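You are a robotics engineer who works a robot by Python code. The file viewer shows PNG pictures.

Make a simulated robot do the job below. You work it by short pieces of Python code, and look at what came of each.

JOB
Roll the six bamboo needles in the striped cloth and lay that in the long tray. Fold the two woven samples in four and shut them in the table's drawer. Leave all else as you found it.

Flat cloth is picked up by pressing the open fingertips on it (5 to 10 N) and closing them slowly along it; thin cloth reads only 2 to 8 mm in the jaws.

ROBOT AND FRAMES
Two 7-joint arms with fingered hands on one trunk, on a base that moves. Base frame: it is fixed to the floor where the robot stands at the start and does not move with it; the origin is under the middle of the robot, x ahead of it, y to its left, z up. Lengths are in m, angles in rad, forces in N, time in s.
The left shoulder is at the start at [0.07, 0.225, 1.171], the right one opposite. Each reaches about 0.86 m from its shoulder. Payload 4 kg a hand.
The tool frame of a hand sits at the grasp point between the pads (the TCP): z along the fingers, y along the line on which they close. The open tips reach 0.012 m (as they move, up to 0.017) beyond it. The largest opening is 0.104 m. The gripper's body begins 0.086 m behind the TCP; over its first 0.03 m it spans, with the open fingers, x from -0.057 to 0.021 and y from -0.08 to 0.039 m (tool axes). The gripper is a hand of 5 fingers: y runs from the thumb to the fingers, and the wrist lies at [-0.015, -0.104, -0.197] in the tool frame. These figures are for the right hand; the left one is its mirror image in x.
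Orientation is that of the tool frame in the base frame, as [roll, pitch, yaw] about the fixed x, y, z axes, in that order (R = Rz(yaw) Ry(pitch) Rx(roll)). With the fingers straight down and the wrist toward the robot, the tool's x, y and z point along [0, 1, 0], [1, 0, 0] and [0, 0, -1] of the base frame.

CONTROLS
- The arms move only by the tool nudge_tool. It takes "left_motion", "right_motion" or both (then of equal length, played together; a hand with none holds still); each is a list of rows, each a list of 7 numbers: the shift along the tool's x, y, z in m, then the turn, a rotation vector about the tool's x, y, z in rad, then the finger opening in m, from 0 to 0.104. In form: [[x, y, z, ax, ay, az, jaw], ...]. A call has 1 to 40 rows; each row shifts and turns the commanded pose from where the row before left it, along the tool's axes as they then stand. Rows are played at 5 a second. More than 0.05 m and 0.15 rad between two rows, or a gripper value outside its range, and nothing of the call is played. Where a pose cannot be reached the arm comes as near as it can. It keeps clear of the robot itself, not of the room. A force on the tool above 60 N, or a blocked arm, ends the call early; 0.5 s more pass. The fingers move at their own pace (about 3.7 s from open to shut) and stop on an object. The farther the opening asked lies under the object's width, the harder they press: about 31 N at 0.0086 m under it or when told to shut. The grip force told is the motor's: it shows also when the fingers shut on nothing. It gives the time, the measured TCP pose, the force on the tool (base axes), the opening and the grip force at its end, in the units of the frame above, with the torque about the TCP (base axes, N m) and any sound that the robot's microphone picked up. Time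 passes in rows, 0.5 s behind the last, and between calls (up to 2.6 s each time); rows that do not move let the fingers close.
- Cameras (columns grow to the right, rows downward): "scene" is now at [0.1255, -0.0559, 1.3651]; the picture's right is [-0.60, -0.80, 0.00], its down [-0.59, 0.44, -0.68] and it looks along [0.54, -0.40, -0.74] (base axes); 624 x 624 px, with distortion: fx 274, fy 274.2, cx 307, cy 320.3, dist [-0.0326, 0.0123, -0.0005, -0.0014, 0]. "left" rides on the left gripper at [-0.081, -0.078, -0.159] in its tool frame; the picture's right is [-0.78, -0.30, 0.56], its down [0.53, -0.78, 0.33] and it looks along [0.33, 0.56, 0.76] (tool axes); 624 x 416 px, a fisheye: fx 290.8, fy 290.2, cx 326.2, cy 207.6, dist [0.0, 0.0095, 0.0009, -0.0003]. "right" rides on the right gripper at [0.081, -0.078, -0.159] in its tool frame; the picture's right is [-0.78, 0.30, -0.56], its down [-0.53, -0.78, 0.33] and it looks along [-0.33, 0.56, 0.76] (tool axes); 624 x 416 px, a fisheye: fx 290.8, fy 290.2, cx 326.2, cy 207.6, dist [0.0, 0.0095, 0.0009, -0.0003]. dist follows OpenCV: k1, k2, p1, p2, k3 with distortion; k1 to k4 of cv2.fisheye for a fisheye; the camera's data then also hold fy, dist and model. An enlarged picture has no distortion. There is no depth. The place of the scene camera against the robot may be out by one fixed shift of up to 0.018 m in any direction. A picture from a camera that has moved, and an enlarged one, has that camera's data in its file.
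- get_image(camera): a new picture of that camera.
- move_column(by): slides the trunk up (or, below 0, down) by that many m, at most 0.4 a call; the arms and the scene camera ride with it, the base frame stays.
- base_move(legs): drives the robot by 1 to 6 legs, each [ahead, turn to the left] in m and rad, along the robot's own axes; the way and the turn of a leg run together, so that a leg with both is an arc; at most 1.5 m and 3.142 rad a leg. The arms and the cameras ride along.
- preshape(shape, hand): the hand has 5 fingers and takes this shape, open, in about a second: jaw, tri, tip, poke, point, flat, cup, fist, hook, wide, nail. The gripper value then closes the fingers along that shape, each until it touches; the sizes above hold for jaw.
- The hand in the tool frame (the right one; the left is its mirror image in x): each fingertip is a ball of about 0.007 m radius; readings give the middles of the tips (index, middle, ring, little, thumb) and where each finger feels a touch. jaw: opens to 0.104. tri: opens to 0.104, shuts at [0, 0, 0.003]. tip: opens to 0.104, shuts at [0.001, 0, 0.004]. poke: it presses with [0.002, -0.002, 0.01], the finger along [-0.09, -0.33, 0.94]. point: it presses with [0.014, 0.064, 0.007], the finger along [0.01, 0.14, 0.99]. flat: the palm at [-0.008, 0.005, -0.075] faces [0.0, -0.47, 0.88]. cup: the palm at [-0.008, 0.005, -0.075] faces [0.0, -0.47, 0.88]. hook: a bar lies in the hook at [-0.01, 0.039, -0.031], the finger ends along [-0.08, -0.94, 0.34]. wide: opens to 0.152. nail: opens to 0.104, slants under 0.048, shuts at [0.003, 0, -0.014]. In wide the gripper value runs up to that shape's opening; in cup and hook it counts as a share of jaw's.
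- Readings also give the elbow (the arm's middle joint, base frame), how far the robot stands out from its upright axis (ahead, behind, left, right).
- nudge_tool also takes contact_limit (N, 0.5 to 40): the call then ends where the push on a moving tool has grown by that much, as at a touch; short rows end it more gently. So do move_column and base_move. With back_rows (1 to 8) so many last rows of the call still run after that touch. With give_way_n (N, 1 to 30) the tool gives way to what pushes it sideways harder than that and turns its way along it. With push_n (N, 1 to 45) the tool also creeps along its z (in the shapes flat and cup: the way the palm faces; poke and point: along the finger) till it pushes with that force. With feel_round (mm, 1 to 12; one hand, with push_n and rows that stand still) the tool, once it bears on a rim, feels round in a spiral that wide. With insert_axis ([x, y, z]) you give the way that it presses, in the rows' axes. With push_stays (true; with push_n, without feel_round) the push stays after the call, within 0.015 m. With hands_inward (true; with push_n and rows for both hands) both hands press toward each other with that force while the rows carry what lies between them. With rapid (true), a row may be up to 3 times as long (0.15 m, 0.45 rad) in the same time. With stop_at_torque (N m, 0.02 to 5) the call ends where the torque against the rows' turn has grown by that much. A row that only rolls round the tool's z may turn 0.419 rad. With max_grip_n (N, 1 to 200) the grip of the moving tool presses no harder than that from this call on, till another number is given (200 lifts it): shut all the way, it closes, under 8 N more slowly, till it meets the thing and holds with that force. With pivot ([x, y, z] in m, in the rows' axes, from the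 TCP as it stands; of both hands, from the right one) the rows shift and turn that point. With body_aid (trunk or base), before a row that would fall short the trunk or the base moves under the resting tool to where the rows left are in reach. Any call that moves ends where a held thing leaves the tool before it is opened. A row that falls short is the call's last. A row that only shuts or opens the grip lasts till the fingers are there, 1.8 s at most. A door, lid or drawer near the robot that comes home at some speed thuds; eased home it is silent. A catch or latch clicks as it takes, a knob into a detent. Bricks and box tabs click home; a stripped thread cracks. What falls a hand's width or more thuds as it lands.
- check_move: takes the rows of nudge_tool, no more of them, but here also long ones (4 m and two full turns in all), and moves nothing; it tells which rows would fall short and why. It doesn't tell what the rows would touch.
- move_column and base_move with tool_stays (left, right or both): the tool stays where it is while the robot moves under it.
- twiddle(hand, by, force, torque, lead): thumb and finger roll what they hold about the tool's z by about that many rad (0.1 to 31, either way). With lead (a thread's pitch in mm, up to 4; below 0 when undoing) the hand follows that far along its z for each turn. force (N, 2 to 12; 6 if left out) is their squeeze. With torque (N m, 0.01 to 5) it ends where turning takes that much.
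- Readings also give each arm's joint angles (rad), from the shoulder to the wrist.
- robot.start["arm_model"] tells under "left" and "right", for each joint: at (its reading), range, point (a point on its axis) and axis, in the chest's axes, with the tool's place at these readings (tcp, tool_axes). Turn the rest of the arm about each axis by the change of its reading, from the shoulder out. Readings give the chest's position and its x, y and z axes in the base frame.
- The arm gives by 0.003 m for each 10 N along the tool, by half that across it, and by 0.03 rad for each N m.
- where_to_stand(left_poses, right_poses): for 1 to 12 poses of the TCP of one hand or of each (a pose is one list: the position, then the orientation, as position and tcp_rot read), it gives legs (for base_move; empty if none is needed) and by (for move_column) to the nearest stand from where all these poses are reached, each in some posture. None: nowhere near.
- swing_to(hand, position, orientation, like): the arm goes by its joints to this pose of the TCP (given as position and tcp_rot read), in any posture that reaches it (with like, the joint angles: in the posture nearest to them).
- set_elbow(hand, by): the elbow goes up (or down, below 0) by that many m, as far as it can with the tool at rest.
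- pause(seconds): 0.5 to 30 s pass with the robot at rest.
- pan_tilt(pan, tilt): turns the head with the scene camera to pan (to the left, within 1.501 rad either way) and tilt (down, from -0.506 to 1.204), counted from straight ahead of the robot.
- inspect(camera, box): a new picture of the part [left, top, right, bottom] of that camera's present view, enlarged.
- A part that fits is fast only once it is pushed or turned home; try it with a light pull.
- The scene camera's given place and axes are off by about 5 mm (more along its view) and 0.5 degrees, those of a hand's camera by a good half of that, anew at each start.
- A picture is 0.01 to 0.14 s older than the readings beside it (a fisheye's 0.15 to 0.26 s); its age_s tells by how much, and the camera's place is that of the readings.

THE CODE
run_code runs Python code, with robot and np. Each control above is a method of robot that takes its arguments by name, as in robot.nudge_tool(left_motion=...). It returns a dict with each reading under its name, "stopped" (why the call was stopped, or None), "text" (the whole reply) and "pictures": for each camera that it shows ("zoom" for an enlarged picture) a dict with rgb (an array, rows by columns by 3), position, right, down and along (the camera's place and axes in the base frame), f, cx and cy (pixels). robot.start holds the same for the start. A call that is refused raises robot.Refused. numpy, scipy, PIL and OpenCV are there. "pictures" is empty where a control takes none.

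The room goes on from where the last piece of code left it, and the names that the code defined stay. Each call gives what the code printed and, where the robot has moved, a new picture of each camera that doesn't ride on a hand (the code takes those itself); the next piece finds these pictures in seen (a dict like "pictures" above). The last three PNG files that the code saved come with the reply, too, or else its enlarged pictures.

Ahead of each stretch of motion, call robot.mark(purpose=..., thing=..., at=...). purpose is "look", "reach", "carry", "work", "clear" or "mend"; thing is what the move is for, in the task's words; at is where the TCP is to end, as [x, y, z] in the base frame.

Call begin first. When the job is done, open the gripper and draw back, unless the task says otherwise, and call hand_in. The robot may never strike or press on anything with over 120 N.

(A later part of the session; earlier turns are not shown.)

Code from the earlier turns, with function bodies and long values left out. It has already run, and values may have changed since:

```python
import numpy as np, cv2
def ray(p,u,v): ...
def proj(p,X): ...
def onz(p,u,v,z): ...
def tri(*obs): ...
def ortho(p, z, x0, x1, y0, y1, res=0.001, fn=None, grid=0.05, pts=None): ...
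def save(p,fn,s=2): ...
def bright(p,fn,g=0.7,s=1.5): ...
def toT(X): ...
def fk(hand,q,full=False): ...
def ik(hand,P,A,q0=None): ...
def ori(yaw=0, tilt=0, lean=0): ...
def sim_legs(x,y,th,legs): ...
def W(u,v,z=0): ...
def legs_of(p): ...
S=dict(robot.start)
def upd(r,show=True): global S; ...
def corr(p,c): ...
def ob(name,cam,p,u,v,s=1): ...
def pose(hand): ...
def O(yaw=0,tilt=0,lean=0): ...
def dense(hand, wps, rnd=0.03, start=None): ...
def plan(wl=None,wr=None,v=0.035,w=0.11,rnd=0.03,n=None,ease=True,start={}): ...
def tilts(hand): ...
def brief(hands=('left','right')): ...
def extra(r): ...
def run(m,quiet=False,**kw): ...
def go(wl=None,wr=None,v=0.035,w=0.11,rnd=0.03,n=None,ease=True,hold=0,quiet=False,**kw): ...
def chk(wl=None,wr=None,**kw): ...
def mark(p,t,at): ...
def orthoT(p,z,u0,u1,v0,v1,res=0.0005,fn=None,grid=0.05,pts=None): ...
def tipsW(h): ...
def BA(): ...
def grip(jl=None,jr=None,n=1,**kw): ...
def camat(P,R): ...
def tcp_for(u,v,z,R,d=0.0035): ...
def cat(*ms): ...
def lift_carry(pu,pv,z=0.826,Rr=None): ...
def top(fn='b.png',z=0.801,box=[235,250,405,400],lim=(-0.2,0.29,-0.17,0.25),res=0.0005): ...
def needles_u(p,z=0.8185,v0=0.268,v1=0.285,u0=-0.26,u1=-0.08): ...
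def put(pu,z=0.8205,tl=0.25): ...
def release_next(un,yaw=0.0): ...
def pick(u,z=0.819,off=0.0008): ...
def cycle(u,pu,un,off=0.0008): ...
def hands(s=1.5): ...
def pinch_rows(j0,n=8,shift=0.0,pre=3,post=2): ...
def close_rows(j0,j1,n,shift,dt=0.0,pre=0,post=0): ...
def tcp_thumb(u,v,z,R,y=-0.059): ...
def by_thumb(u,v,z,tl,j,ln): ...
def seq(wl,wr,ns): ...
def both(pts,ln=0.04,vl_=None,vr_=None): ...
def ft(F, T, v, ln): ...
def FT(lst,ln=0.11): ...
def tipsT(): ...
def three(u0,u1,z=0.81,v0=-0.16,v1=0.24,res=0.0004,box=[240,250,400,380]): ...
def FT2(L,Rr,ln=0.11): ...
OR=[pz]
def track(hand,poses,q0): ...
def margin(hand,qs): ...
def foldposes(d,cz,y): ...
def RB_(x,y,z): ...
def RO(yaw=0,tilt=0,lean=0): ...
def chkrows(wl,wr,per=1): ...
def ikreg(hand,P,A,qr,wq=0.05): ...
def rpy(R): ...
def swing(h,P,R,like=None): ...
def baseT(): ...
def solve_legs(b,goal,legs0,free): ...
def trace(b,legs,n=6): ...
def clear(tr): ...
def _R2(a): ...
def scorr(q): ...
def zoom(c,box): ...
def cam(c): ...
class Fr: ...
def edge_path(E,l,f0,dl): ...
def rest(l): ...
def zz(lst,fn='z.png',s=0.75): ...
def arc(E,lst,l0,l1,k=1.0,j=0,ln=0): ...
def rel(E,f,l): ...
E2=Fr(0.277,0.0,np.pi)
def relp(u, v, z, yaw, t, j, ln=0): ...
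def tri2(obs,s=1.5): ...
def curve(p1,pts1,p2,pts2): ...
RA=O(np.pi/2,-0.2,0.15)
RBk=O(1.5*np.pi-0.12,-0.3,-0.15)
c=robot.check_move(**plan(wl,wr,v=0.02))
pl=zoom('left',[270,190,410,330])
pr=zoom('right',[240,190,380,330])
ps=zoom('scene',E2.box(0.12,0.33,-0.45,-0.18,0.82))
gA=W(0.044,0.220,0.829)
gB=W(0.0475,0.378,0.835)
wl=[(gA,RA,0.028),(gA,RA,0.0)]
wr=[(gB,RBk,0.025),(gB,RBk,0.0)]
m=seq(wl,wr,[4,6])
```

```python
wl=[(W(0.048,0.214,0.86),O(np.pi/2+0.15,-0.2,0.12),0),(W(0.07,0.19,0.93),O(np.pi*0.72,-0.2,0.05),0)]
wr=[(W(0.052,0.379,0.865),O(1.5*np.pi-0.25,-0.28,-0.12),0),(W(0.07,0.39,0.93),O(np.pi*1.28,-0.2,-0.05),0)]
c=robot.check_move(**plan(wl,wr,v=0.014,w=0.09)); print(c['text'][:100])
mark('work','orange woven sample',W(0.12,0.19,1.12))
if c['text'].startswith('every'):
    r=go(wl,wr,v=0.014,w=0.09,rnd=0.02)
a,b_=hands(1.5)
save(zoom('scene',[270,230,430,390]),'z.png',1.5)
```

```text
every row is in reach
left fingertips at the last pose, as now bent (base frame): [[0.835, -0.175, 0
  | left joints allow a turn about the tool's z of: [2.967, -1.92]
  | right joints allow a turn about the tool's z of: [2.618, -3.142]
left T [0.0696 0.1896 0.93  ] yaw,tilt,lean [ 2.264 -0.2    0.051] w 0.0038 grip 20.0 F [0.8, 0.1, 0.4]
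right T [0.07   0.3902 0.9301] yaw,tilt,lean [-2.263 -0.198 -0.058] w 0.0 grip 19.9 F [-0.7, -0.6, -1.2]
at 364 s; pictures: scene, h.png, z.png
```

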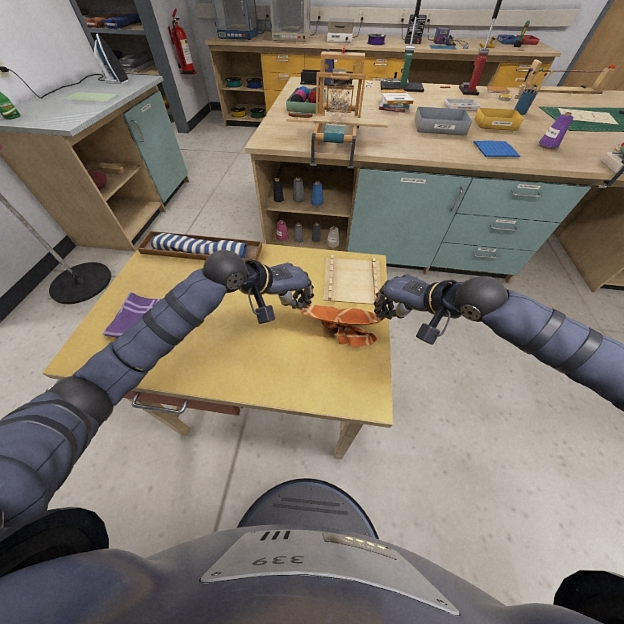

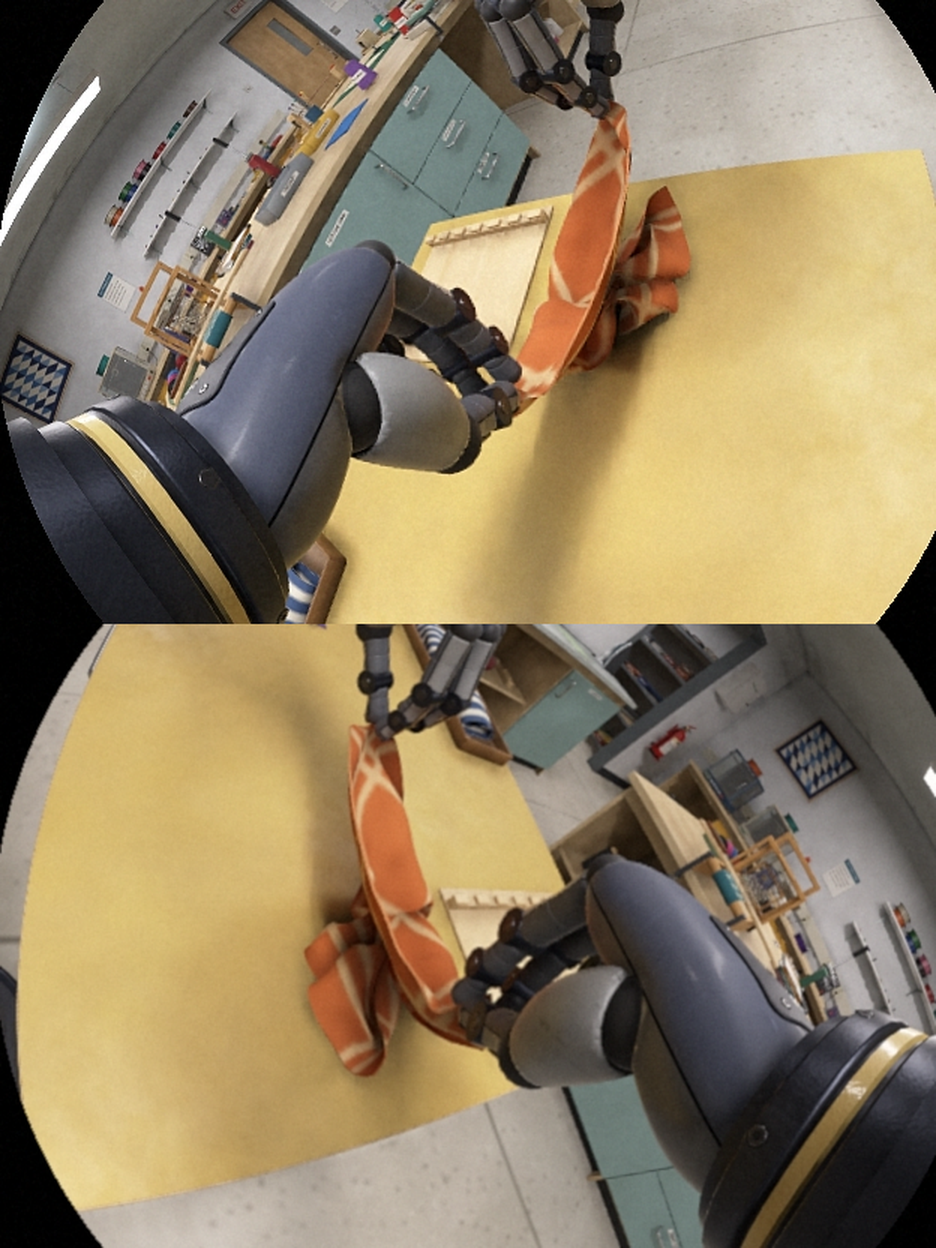

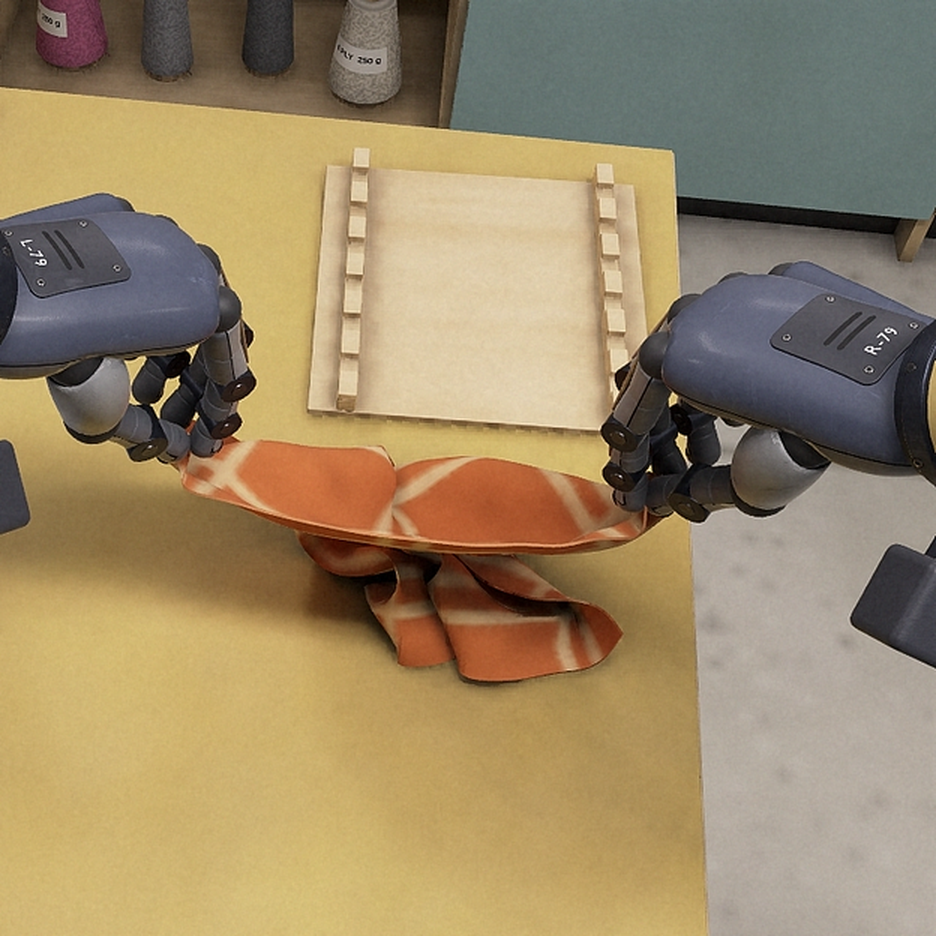

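```python
wl=[(W(0.085,0.185,1.03),O(np.pi*0.9,-0.2,0.0),0),(W(0.085,0.185,1.135),O(np.pi*0.97,-0.25,0.0),0)]
wr=[(W(0.085,0.397,1.03),O(np.pi*1.1,-0.2,0.0),0),(W(0.085,0.400,1.135),O(np.pi*1.03,-0.25,0.0),0)]
c=robot.check_move(**plan(wl,wr,v=0.018,w=0.09)); print(c['text'][:100])
if c['text'].startswith('every'):
    r=go(wl,wr,v=0.018,w=0.09,rnd=0.02)
a,b_=hands(1.5)
save(zoom('scene',[250,170,450,370]),'z.png',1.5)
```

```text
every row is in reach
left fingertips at the last pose, as now bent (base frame): [[0.841, -0.185, 1
  | left joints allow a turn about the tool's z of: [4.014, -0.175]
  | right joints allow a turn about the tool's z of: [1.745, -4.014]
left T [0.0855 0.1857 1.1348] yaw,tilt,lean [ 3.05  -0.25   0.003] w 0.0032 grip 20.2 F [-0.9, 0.3, -0.2]
right T [0.0844 0.4    1.1352] yaw,tilt,lean [-3.045 -0.243  0.007] w 0.0 grip 20.7 F [-0.1, -0.1, -0.1]
at 369 s; pictures: scene, h.png, z.png
```

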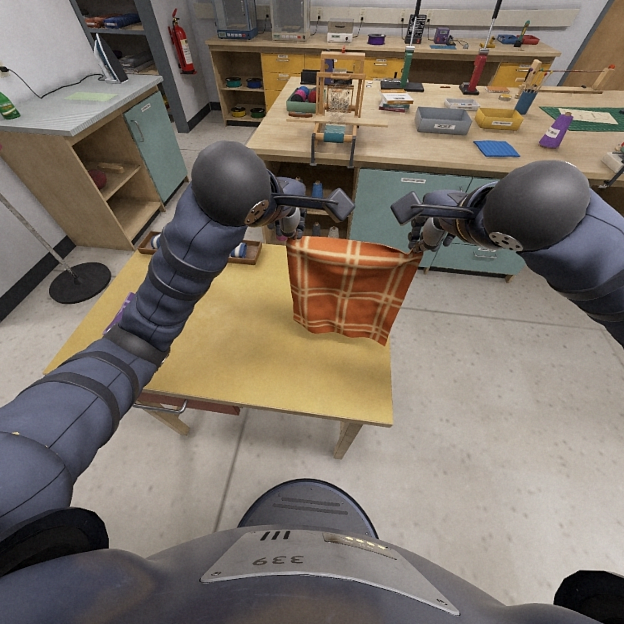

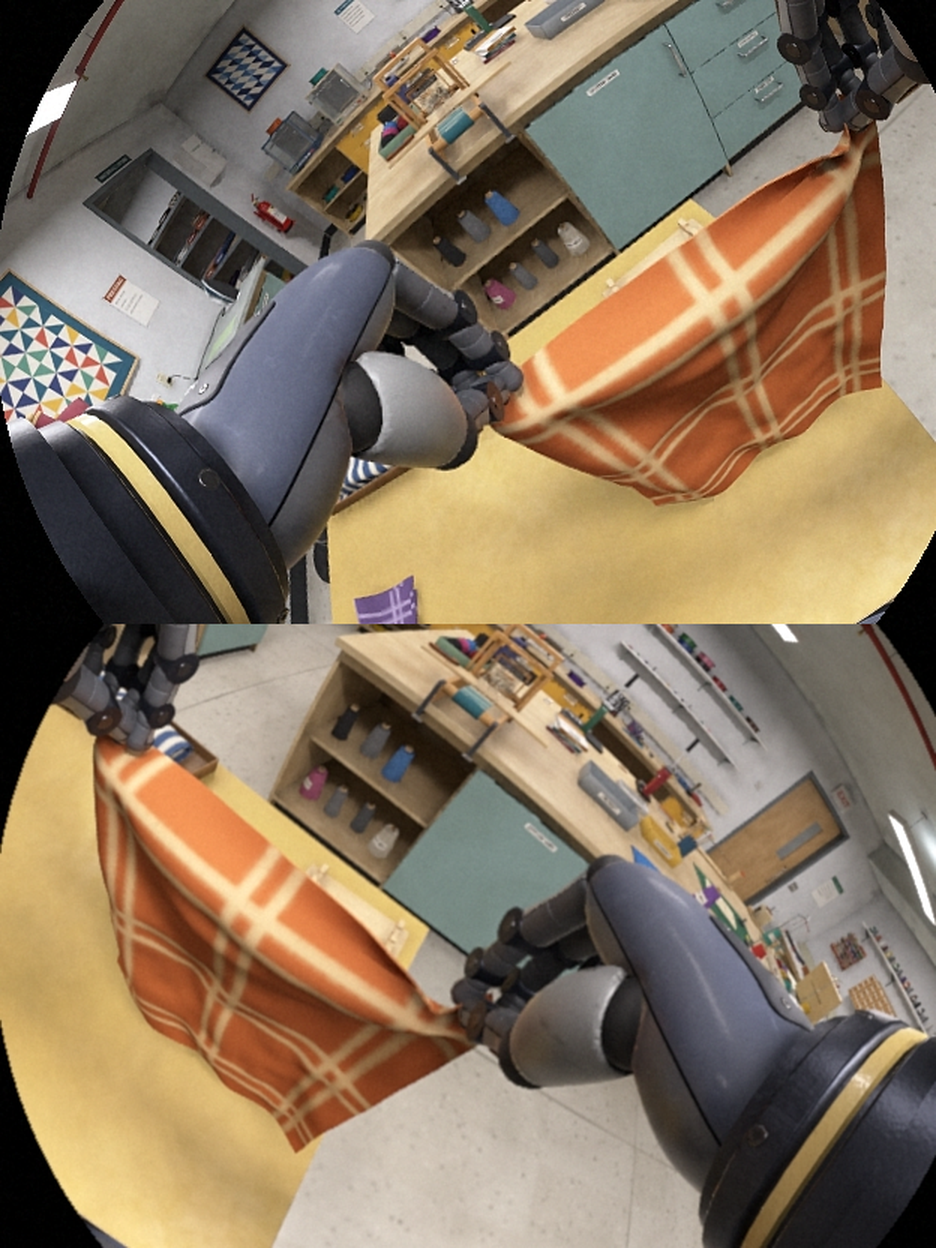

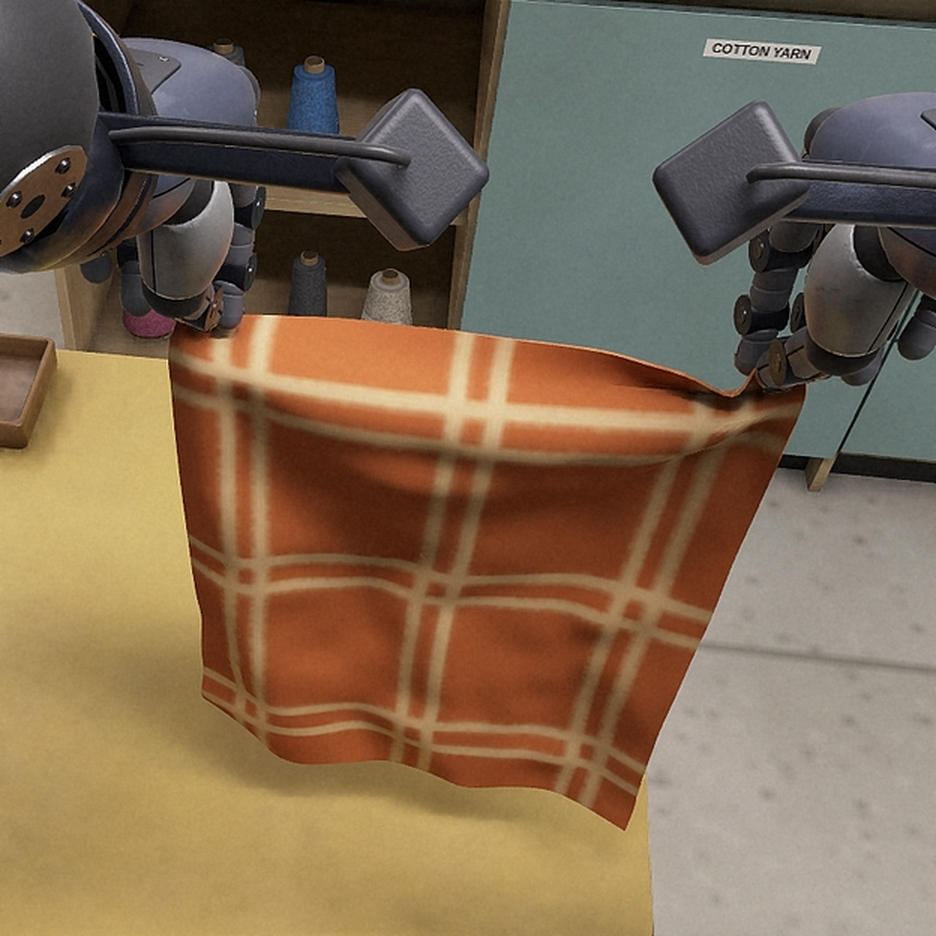

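```python
ps=zoom('scene',[250,170,450,370])
for n,obs in {'BR':[(ps,626,829),(a,881,386),(b_,296,528)],'BL':[(ps,203,697),(b_,118,340)],'BL2':[(ps,203,697),(a,652,502)],'mid':[(ps,432,587),(a,741,395),(b_,222,350)],'topmid':[(ps,485,335),(a,680,243),(b_,291,237)]}.items():
    X,e=tri2(obs); print(n,toT(X).round(4),e)
I=zz([('left',[270,200,410,340]),('right',[240,200,380,340]),('right',[20,20,140,140]),('left',[500,20,620,140])])
```

```text
BR [0.1105 0.4033 0.8549] [0.0014, 0.0017, 0.0006]
BL [0.0719 0.1682 0.875 ] [0.0003, 0.0003]
BL2 [0.0776 0.1689 0.8833] [0.0004, 0.0004]
mid [0.0783 0.2795 0.9959] [0.003, 0.0066, 0.0091]
topmid [0.0614 0.2888 1.1214] [0.0026, 0.0015, 0.0018]
at 369 s; pictures: z.png
```

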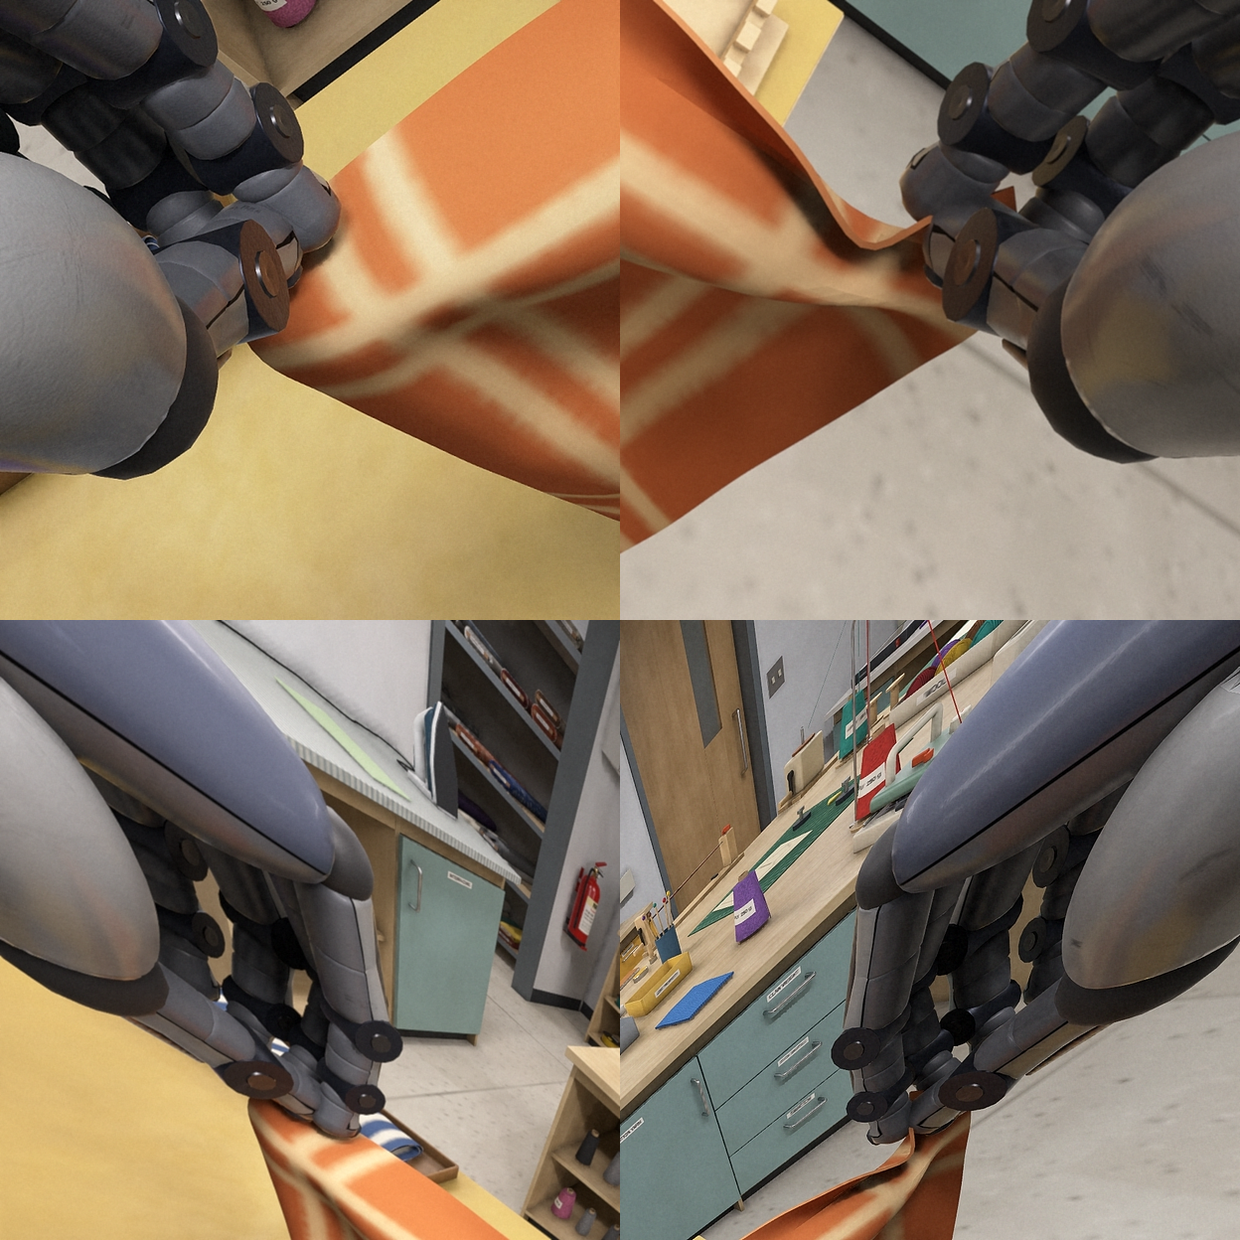

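```python
def two(lst,dzl=-0.02,lL=-0.188,lR=-0.405):
    return [E2.pose(f,lL,z+dzl*k,t,0,0,-0.06) for f,z,t,k in lst],[E2.pose(f,lR,z,t,0,0,0.06) for f,z,t,k in lst]
lay=[(0.295,1.115,-0.25,1),(0.295,1.09,-0.25,1),(0.225,1.045,-0.2,1),(0.12,0.98,-0.1,1),(0.05,0.945,0.0,1)]
fw=[(0.06,0.93,0.1,1),(0.12,0.905,0.25,0.8),(0.18,0.86,0.38,0.3),(0.2,0.825,0.42,0)]
wl,wr=two(lay+fw); chkrows(wl,wr)
wl,wr=two(lay)
c=robot.check_move(**plan(wl,wr,v=0.016,w=0.09,rnd=0.02)); print(c['text'][:300])
mark('work','orange woven sample',wl[-1][0])
if c['text'].startswith('every'):
    r=go(wl,wr,v=0.016,w=0.09,rnd=0.02)
    a,b_=hands(1.5)
    E2.three(-0.02,0.34,-0.47,-0.12,z=0.802,res=0.0006,cams=('scene',))
```

```text
every row is in reach
every row is in reach
left fingertips at the last pose, as now bent (base frame): [[0.984, -0.21, 0.922], [0.98, -0.227, 0.923], [0.979, -0.244, 0.925], [0.974, -0.258, 0.936], [0.986, -0.219, 0.927]]
right fingertips at the last pose, as now bent (base frame): [[1.019, -0.011, 0.94], [1.024, 0.007,
  | left joints allow a turn about the tool's z of: [4.538, -0.349]
  | right joints allow a turn about the tool's z of: [0.349, -4.538]
left T [0.2271 0.1885 0.9248] yaw,tilt,lean [ 3.082  0.    -0.002] w 0.0032 grip 20.0 F [0.7, 0.1, 0.8]
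right T [0.2265 0.4062 0.9445] yaw,tilt,lean [-3.08  -0.007 -0.007] w 0.0 grip 20.2 F [-1.2, -0.5, 0.3]
at 375 s; pictures: scene, h.png, a.png
```

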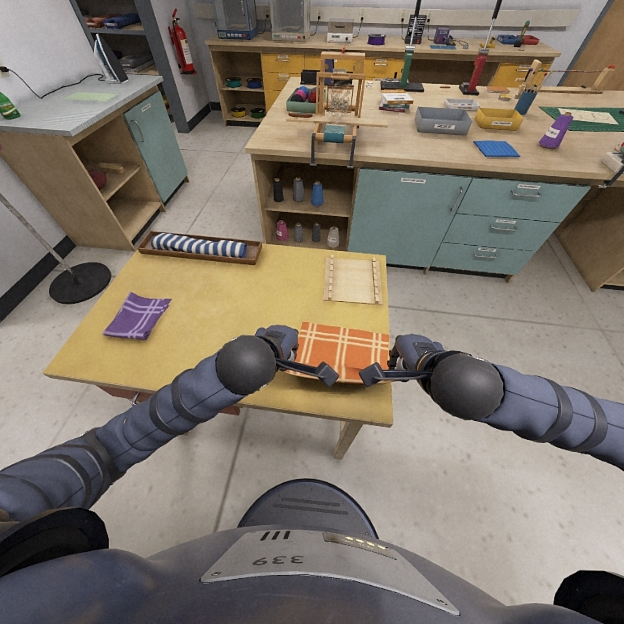

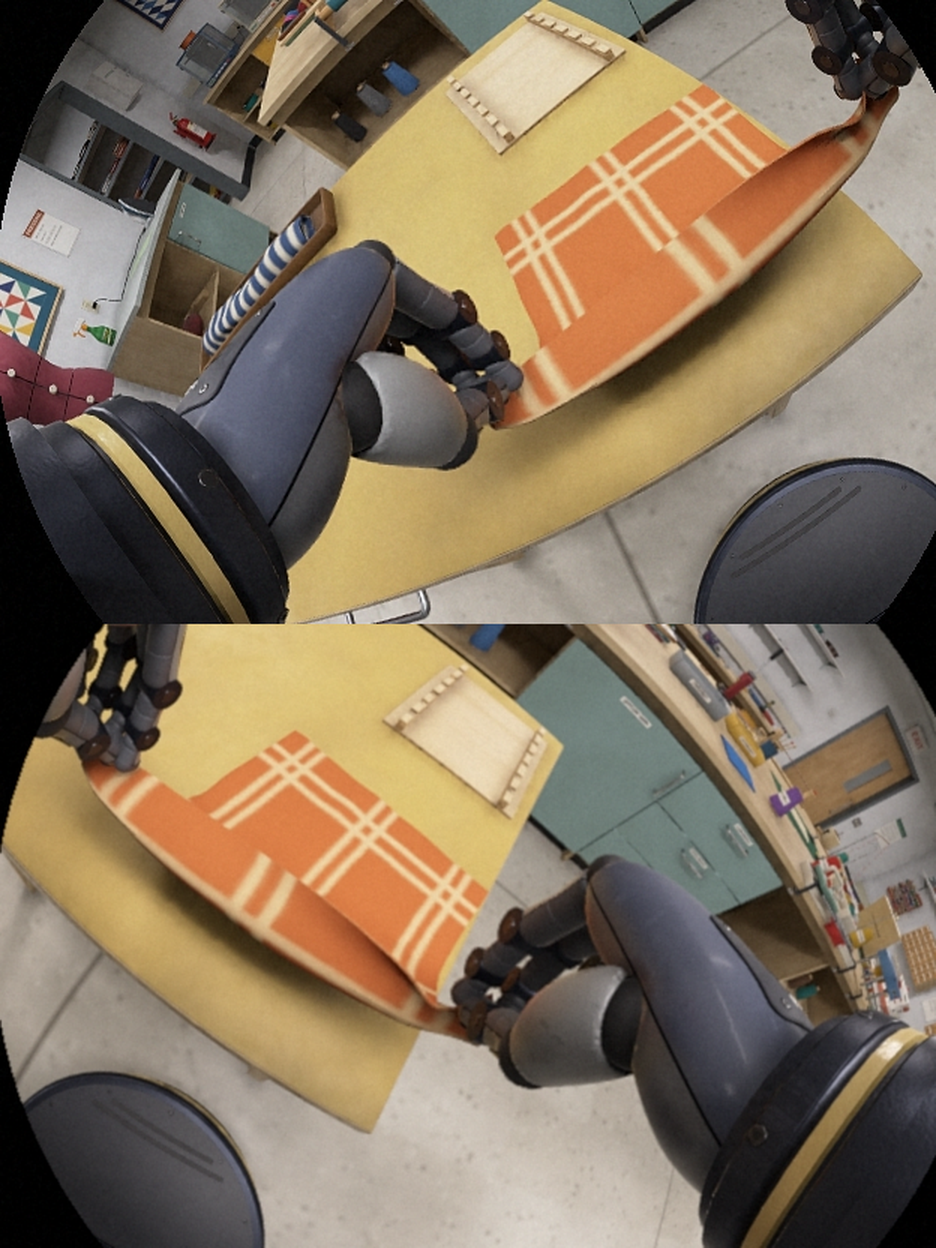

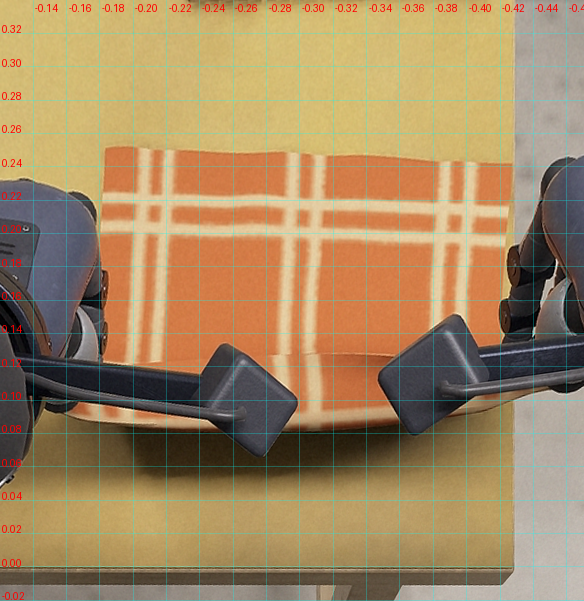

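```python
wl=[E2.pose(0.09,-0.194,0.912,0.1,0,0,-0.06),E2.pose(0.145,-0.200,0.885,0.22,0,0,-0.06),E2.pose(0.180,-0.203,0.850,0.3,0,0,-0.06)]
wr=[E2.pose(0.095,-0.412,0.930,0.1,0,0,0.06),E2.pose(0.155,-0.418,0.897,0.25,0,0,0.06),E2.pose(0.193,-0.421,0.855,0.38,0,0,0.06)]
c=robot.check_move(**plan(wl,wr,v=0.014,w=0.08,rnd=0.02)); print(c['text'][:100])
mark('work','orange woven sample',E2.P(0.21,-0.203,0.825))
if c['text'].startswith('every'):
    r=go(wl,wr,v=0.014,w=0.08,rnd=0.02)
    a,b_=hands(1.5)
    E2.three(0.04,0.30,-0.47,-0.12,z=0.802,res=0.0005)
E2.tips()
```

```text
every row is in reach
left fingertips at the last pose, as now bent (base frame): [[0.86, -0.173, 0.
  | left joints allow a turn about the tool's z of: [2.094, -0.873]
  | right joints allow a turn about the tool's z of: [2.094, -2.094]
left T [0.0968 0.203  0.8496] yaw,tilt,lean [ 3.083  0.295 -0.002] w 0.0032 grip 20.2 F [1.8, 0.2, 0.7]
right T [0.0841 0.4204 0.8544] yaw,tilt,lean [-3.081  0.379  0.002] w 0.0 grip 19.6 F [0.1, -0.9, -1.3]
left [[0.1858, -0.2106, 0.8448], [0.1872, -0.1925, 0.8448], [0.1854, -0.1763, 0.8489], [0.1839, -0.2025, 0.8507]]
right [[0.1987, -0.4118, 0.8483], [0.1966, -0.4315, 0.8492], [0.1966, -0.4486, 0.8538], [0.1941, -0.4185, 0.8546]]
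at 379 s; pictures: scene, h.png, a.png
```

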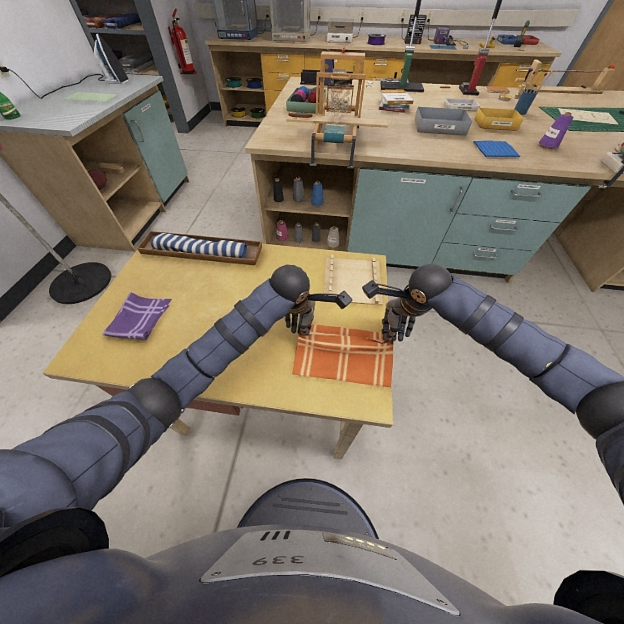

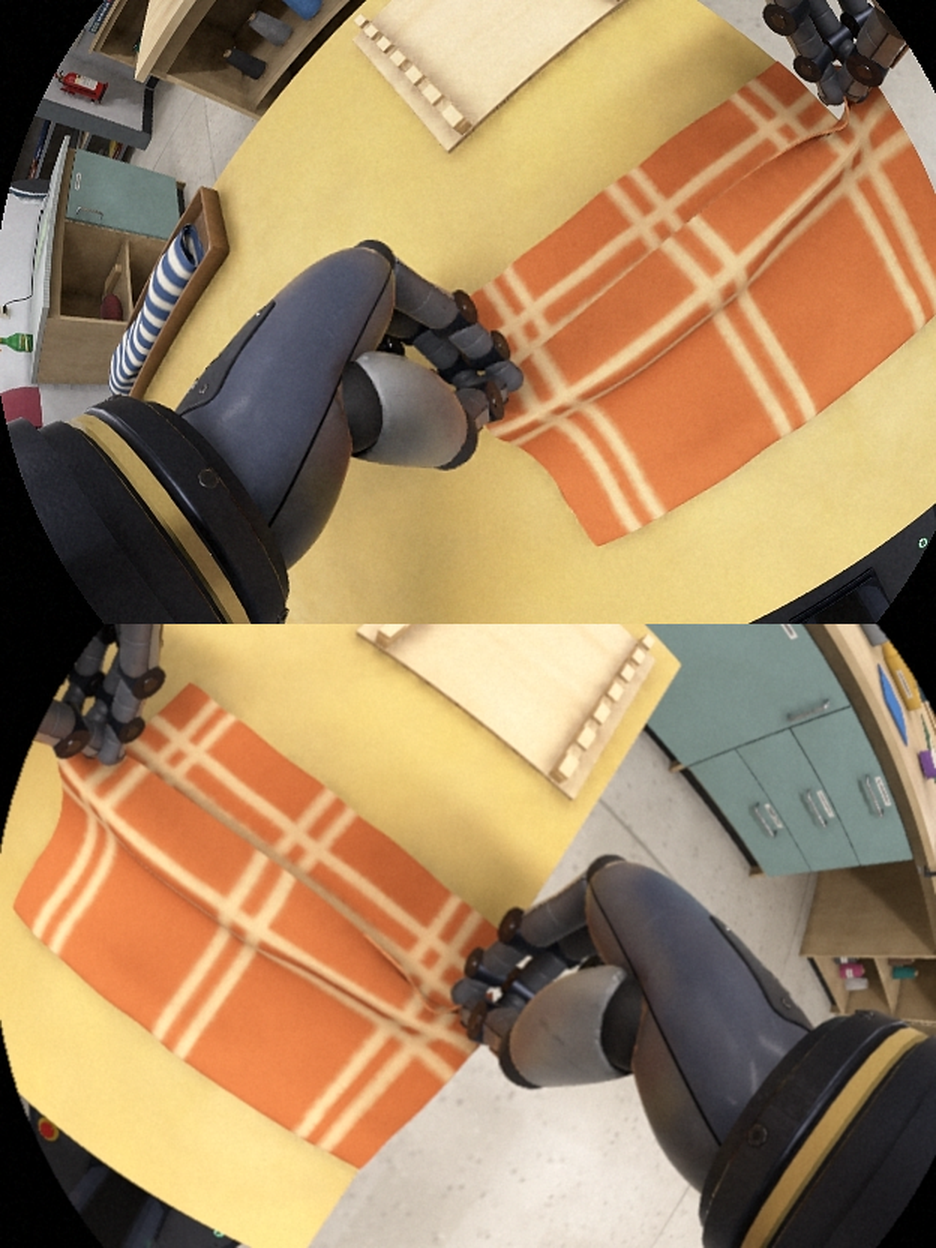

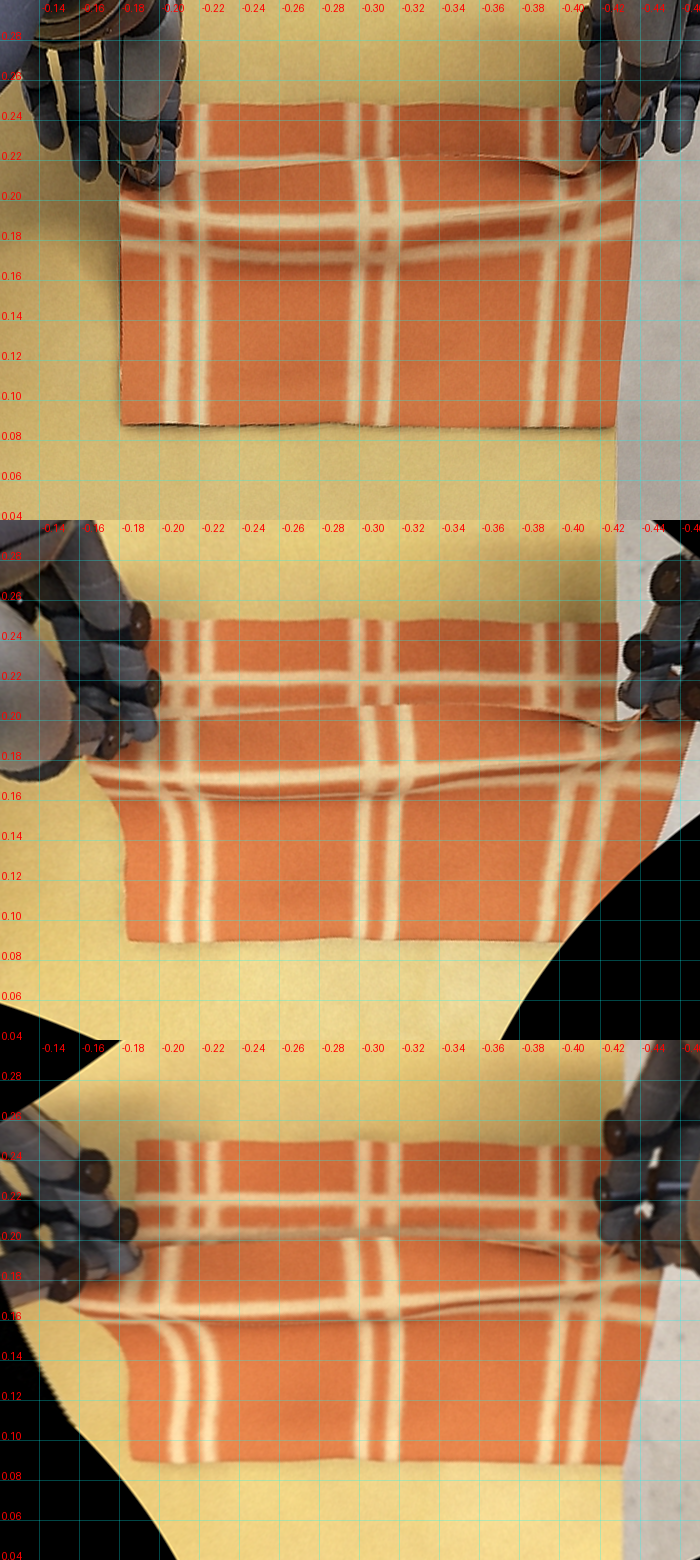

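```python
fl,fr=0.225,0.233; lL,lR=-0.203,-0.421
wl=[E2.pose(fl,lL,0.821,0.32,0,0,-0.04)]; wr=[E2.pose(fr,lR,0.821,0.40,0,0,0.04)]
def rel(E,f,l): return [E.ft((f+0.024,0.815),(f-0.004,0.822),l),E.ft((f+0.050,0.819),(f+0.004,0.824),l),E.ft((f+0.052,0.86),(f-0.002,0.862),l)]
wl+=rel(E2,fl,lL); wr+=rel(E2,fr,lR)
m=seq(wl,wr,[6,4,4,3])
c=robot.check_move(**m); print(c['text'][:100])
if c['text'].startswith('every'):
    r=run(seq(wl[:1],wr[:1],[6]))
    mark('clear','orange woven sample',wl[-1][0])
    r=run(seq(wl[1:],wr[1:],[4,4,3]))
a,b_=hands(1.5)
E2.three(0.04,0.30,-0.47,-0.12,z=0.804,res=0.0005)
```

```text
every row is in reach
left fingertips at the last pose, as now bent (base frame): [[0.79, -0.16, 0.8
  | left joints allow a turn about the tool's z of: [1.571, -1.222]
  | right joints allow a turn about the tool's z of: [1.571, -1.396]
left T [0.0518 0.2025 0.8212] yaw,tilt,lean [3.099 0.322 0.002] w 0.0032 grip 20.1 F [0.2, 1.1, 0.6]
right T [0.0437 0.4209 0.8207] yaw,tilt,lean [-3.106  0.402  0.003] w 0.0 grip 20.1 F [-0.2, 0.2, 0.2]
  | left joints allow a turn about the tool's z of: [2.094, -1.396]
  | right joints allow a turn about the tool's z of: [2.269, -2.443]
left T [0.0275 0.2027 0.8642] yaw,tilt,lean [-3.138  0.025  0.   ] w 0.0381 grip 0.1 F [-0.1, -0.6, -0.8]
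right T [0.0192 0.4218 0.8641] yaw,tilt,lean [-3.136  0.02  -0.005] w 0.0378 grip 0.1 F [-0.3, 0.0, -1.9]
at 383 s; pictures: scene, h.png, a.png
```

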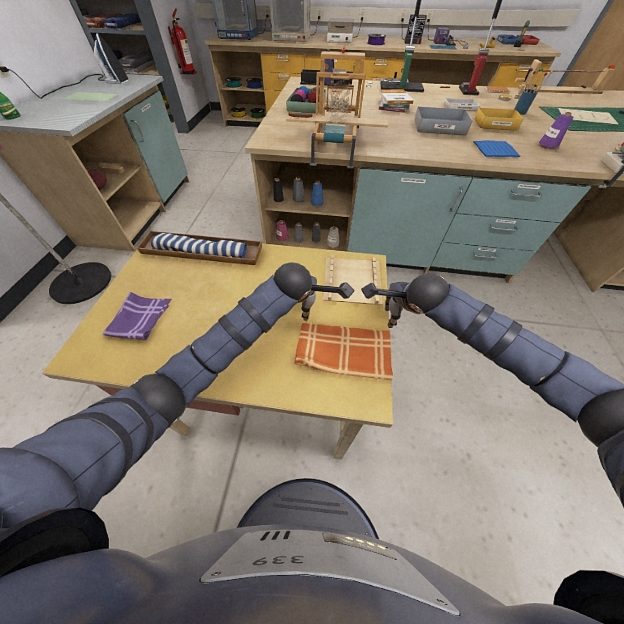

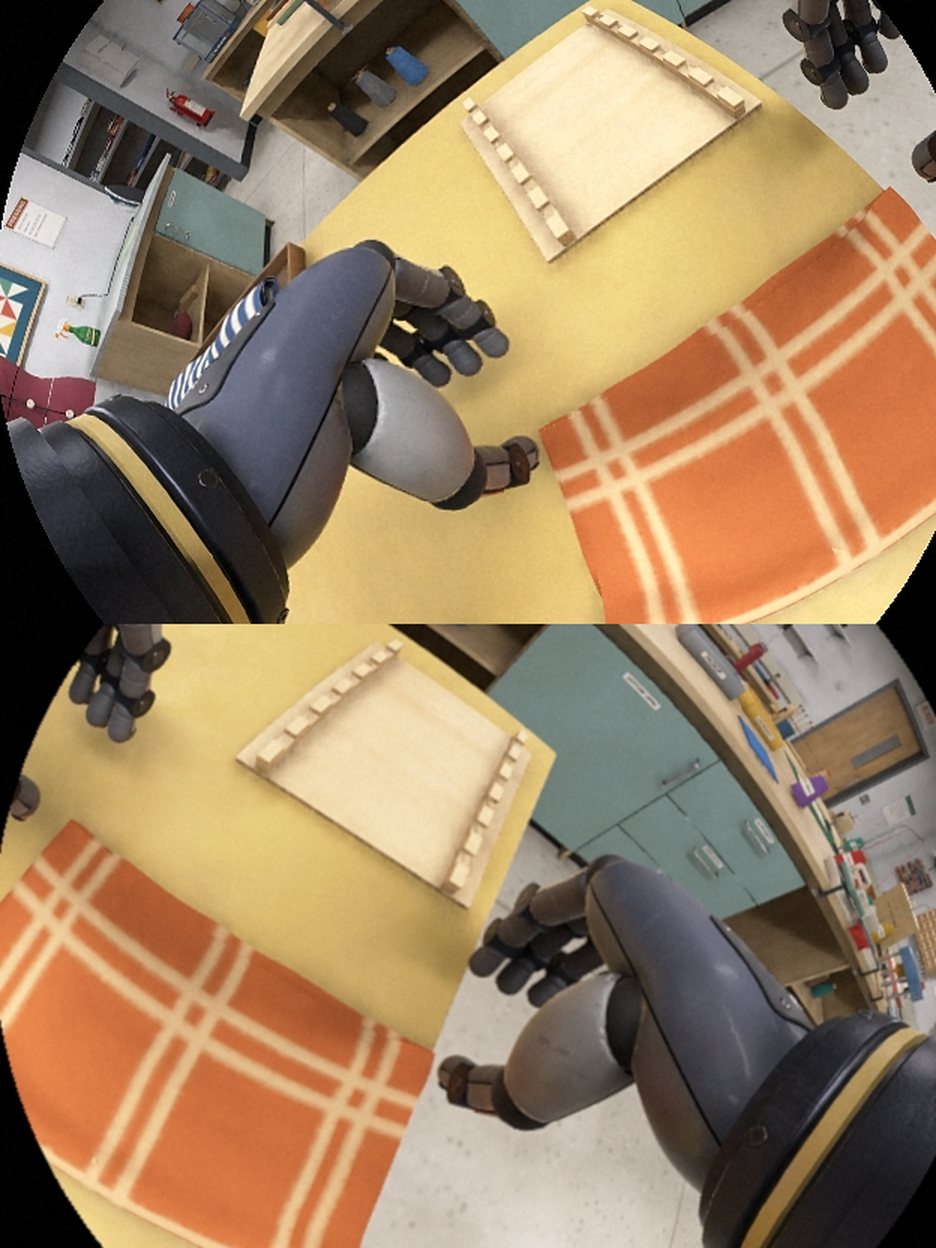

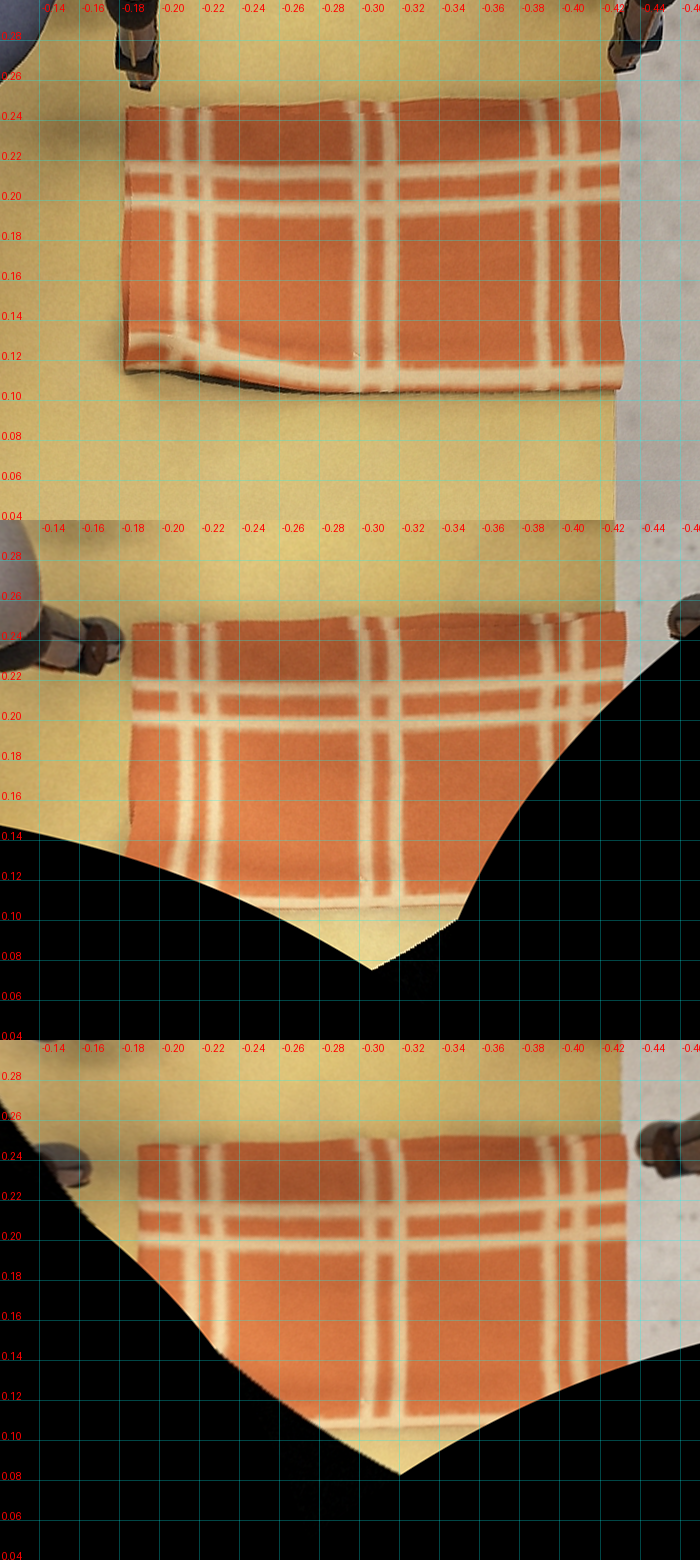

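```python
E3=Fr(0.0,0.431,1.5*np.pi)
lo=0.100
aR=[E3.pose(-0.005,0.07,0.89,-0.3,0.04,0,-0.9),E3.ft((0.030,0.86),(-0.030,0.825),lo),E3.ft((0.028,0.814),(-0.022,0.778),lo)]
bR=[E3.ft((0.005,0.808),(-0.015,0.787),lo),E3.ft((-0.003,0.8095),(-0.014,0.799),lo)]
fold=[(-0.006,0.835,-0.6),(0.03,0.875,-0.25),(0.09,0.893,0.08),(0.15,0.872,0.3),(0.19,0.828,0.42),(0.23,0.87,0.0)]
chkrows(None,aR+bR+arc(E3,fold,lo,lo))
c=robot.check_move(**plan(None,aR+bR,v=0.025,rnd=0.02)); print(c['text'][:400])
print(S['right_joint angles'],S['chest position'])
```

```text
right hand would fall short: row 10 (row 10: the arm would meet the other arm; short by 0.014 m and 0.035 rad; another posture of the arm reaches the last pose; with body_aid the robot looks for a place from which the rows are in reach)
every row is in reach
right fingertips at the last pose, as now bent (base frame): [[0.912, 0.031, 0.822], [0.896, 0.034, 0.822], [0.879, 0.04, 0.826], [0.866, 0.049, 0.836], [0.913, 0.069, 0.785]]
[0.831, 0.63, -1.108, 1.656, 0.471, -1.232, 1.007] [1.3917, -0.1952, 1.2482]
at 383 s; pictures: scene
```

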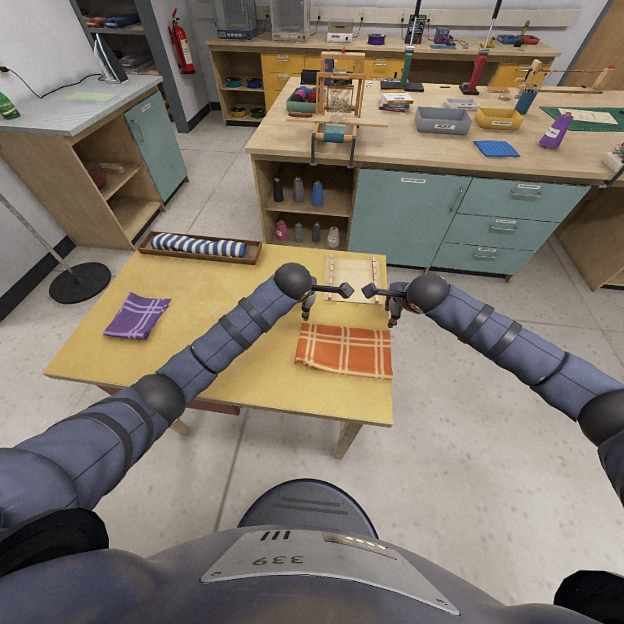

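```python
aL=[(RB_(0.57,0.15,0.91),RO(0,-0.15,0),0.04),(RB_(0.53,0.24,0.94),RO(0,-0.4,0),0.04),(RB_(0.51,0.28,0.95),RO(0,-0.5,0),0.04)]
c=robot.check_move(**plan(aL,aR,v=0.025,rnd=0.02)); print(c['text'][:100])
mark('reach','orange woven sample',aR[-1][0])
if c['text'].startswith('every'):
    r=go(aL,aR,v=0.025,rnd=0.02)
E3.tips(['right'])
E3.three(-0.06,0.28,-0.02,0.22,z=0.802,res=0.0005,cams=('scene','right'),ax=1)
I=zz([('right',[200,170,400,370])])
```

```text
every row is in reach
left fingertips at the last pose, as now bent (base frame): [[0.822, -0.393, 0
  | left joints allow a turn about the tool's z of: [0.698, -1.92]
  | right joints allow a turn about the tool's z of: [1.222, -1.396]
left T [ 0.1202 -0.0181  0.95  ] yaw,tilt,lean [-3.099 -0.505  0.   ] w 0.0392 grip 0.0 F [-0.7, -1.8, -0.7]
right T [0.1005 0.4283 0.7986] yaw,tilt,lean [-1.575 -0.646  0.001] w 0.0473 grip 0.0 F [-0.9, -0.6, 0.8]
right [[0.0293, 0.1067, 0.8135], [0.0299, 0.0886, 0.814], [0.0275, 0.0733, 0.8173], [-0.0201, 0.0998, 0.7774]]
at 388 s; pictures: scene, a.png, z.png
```

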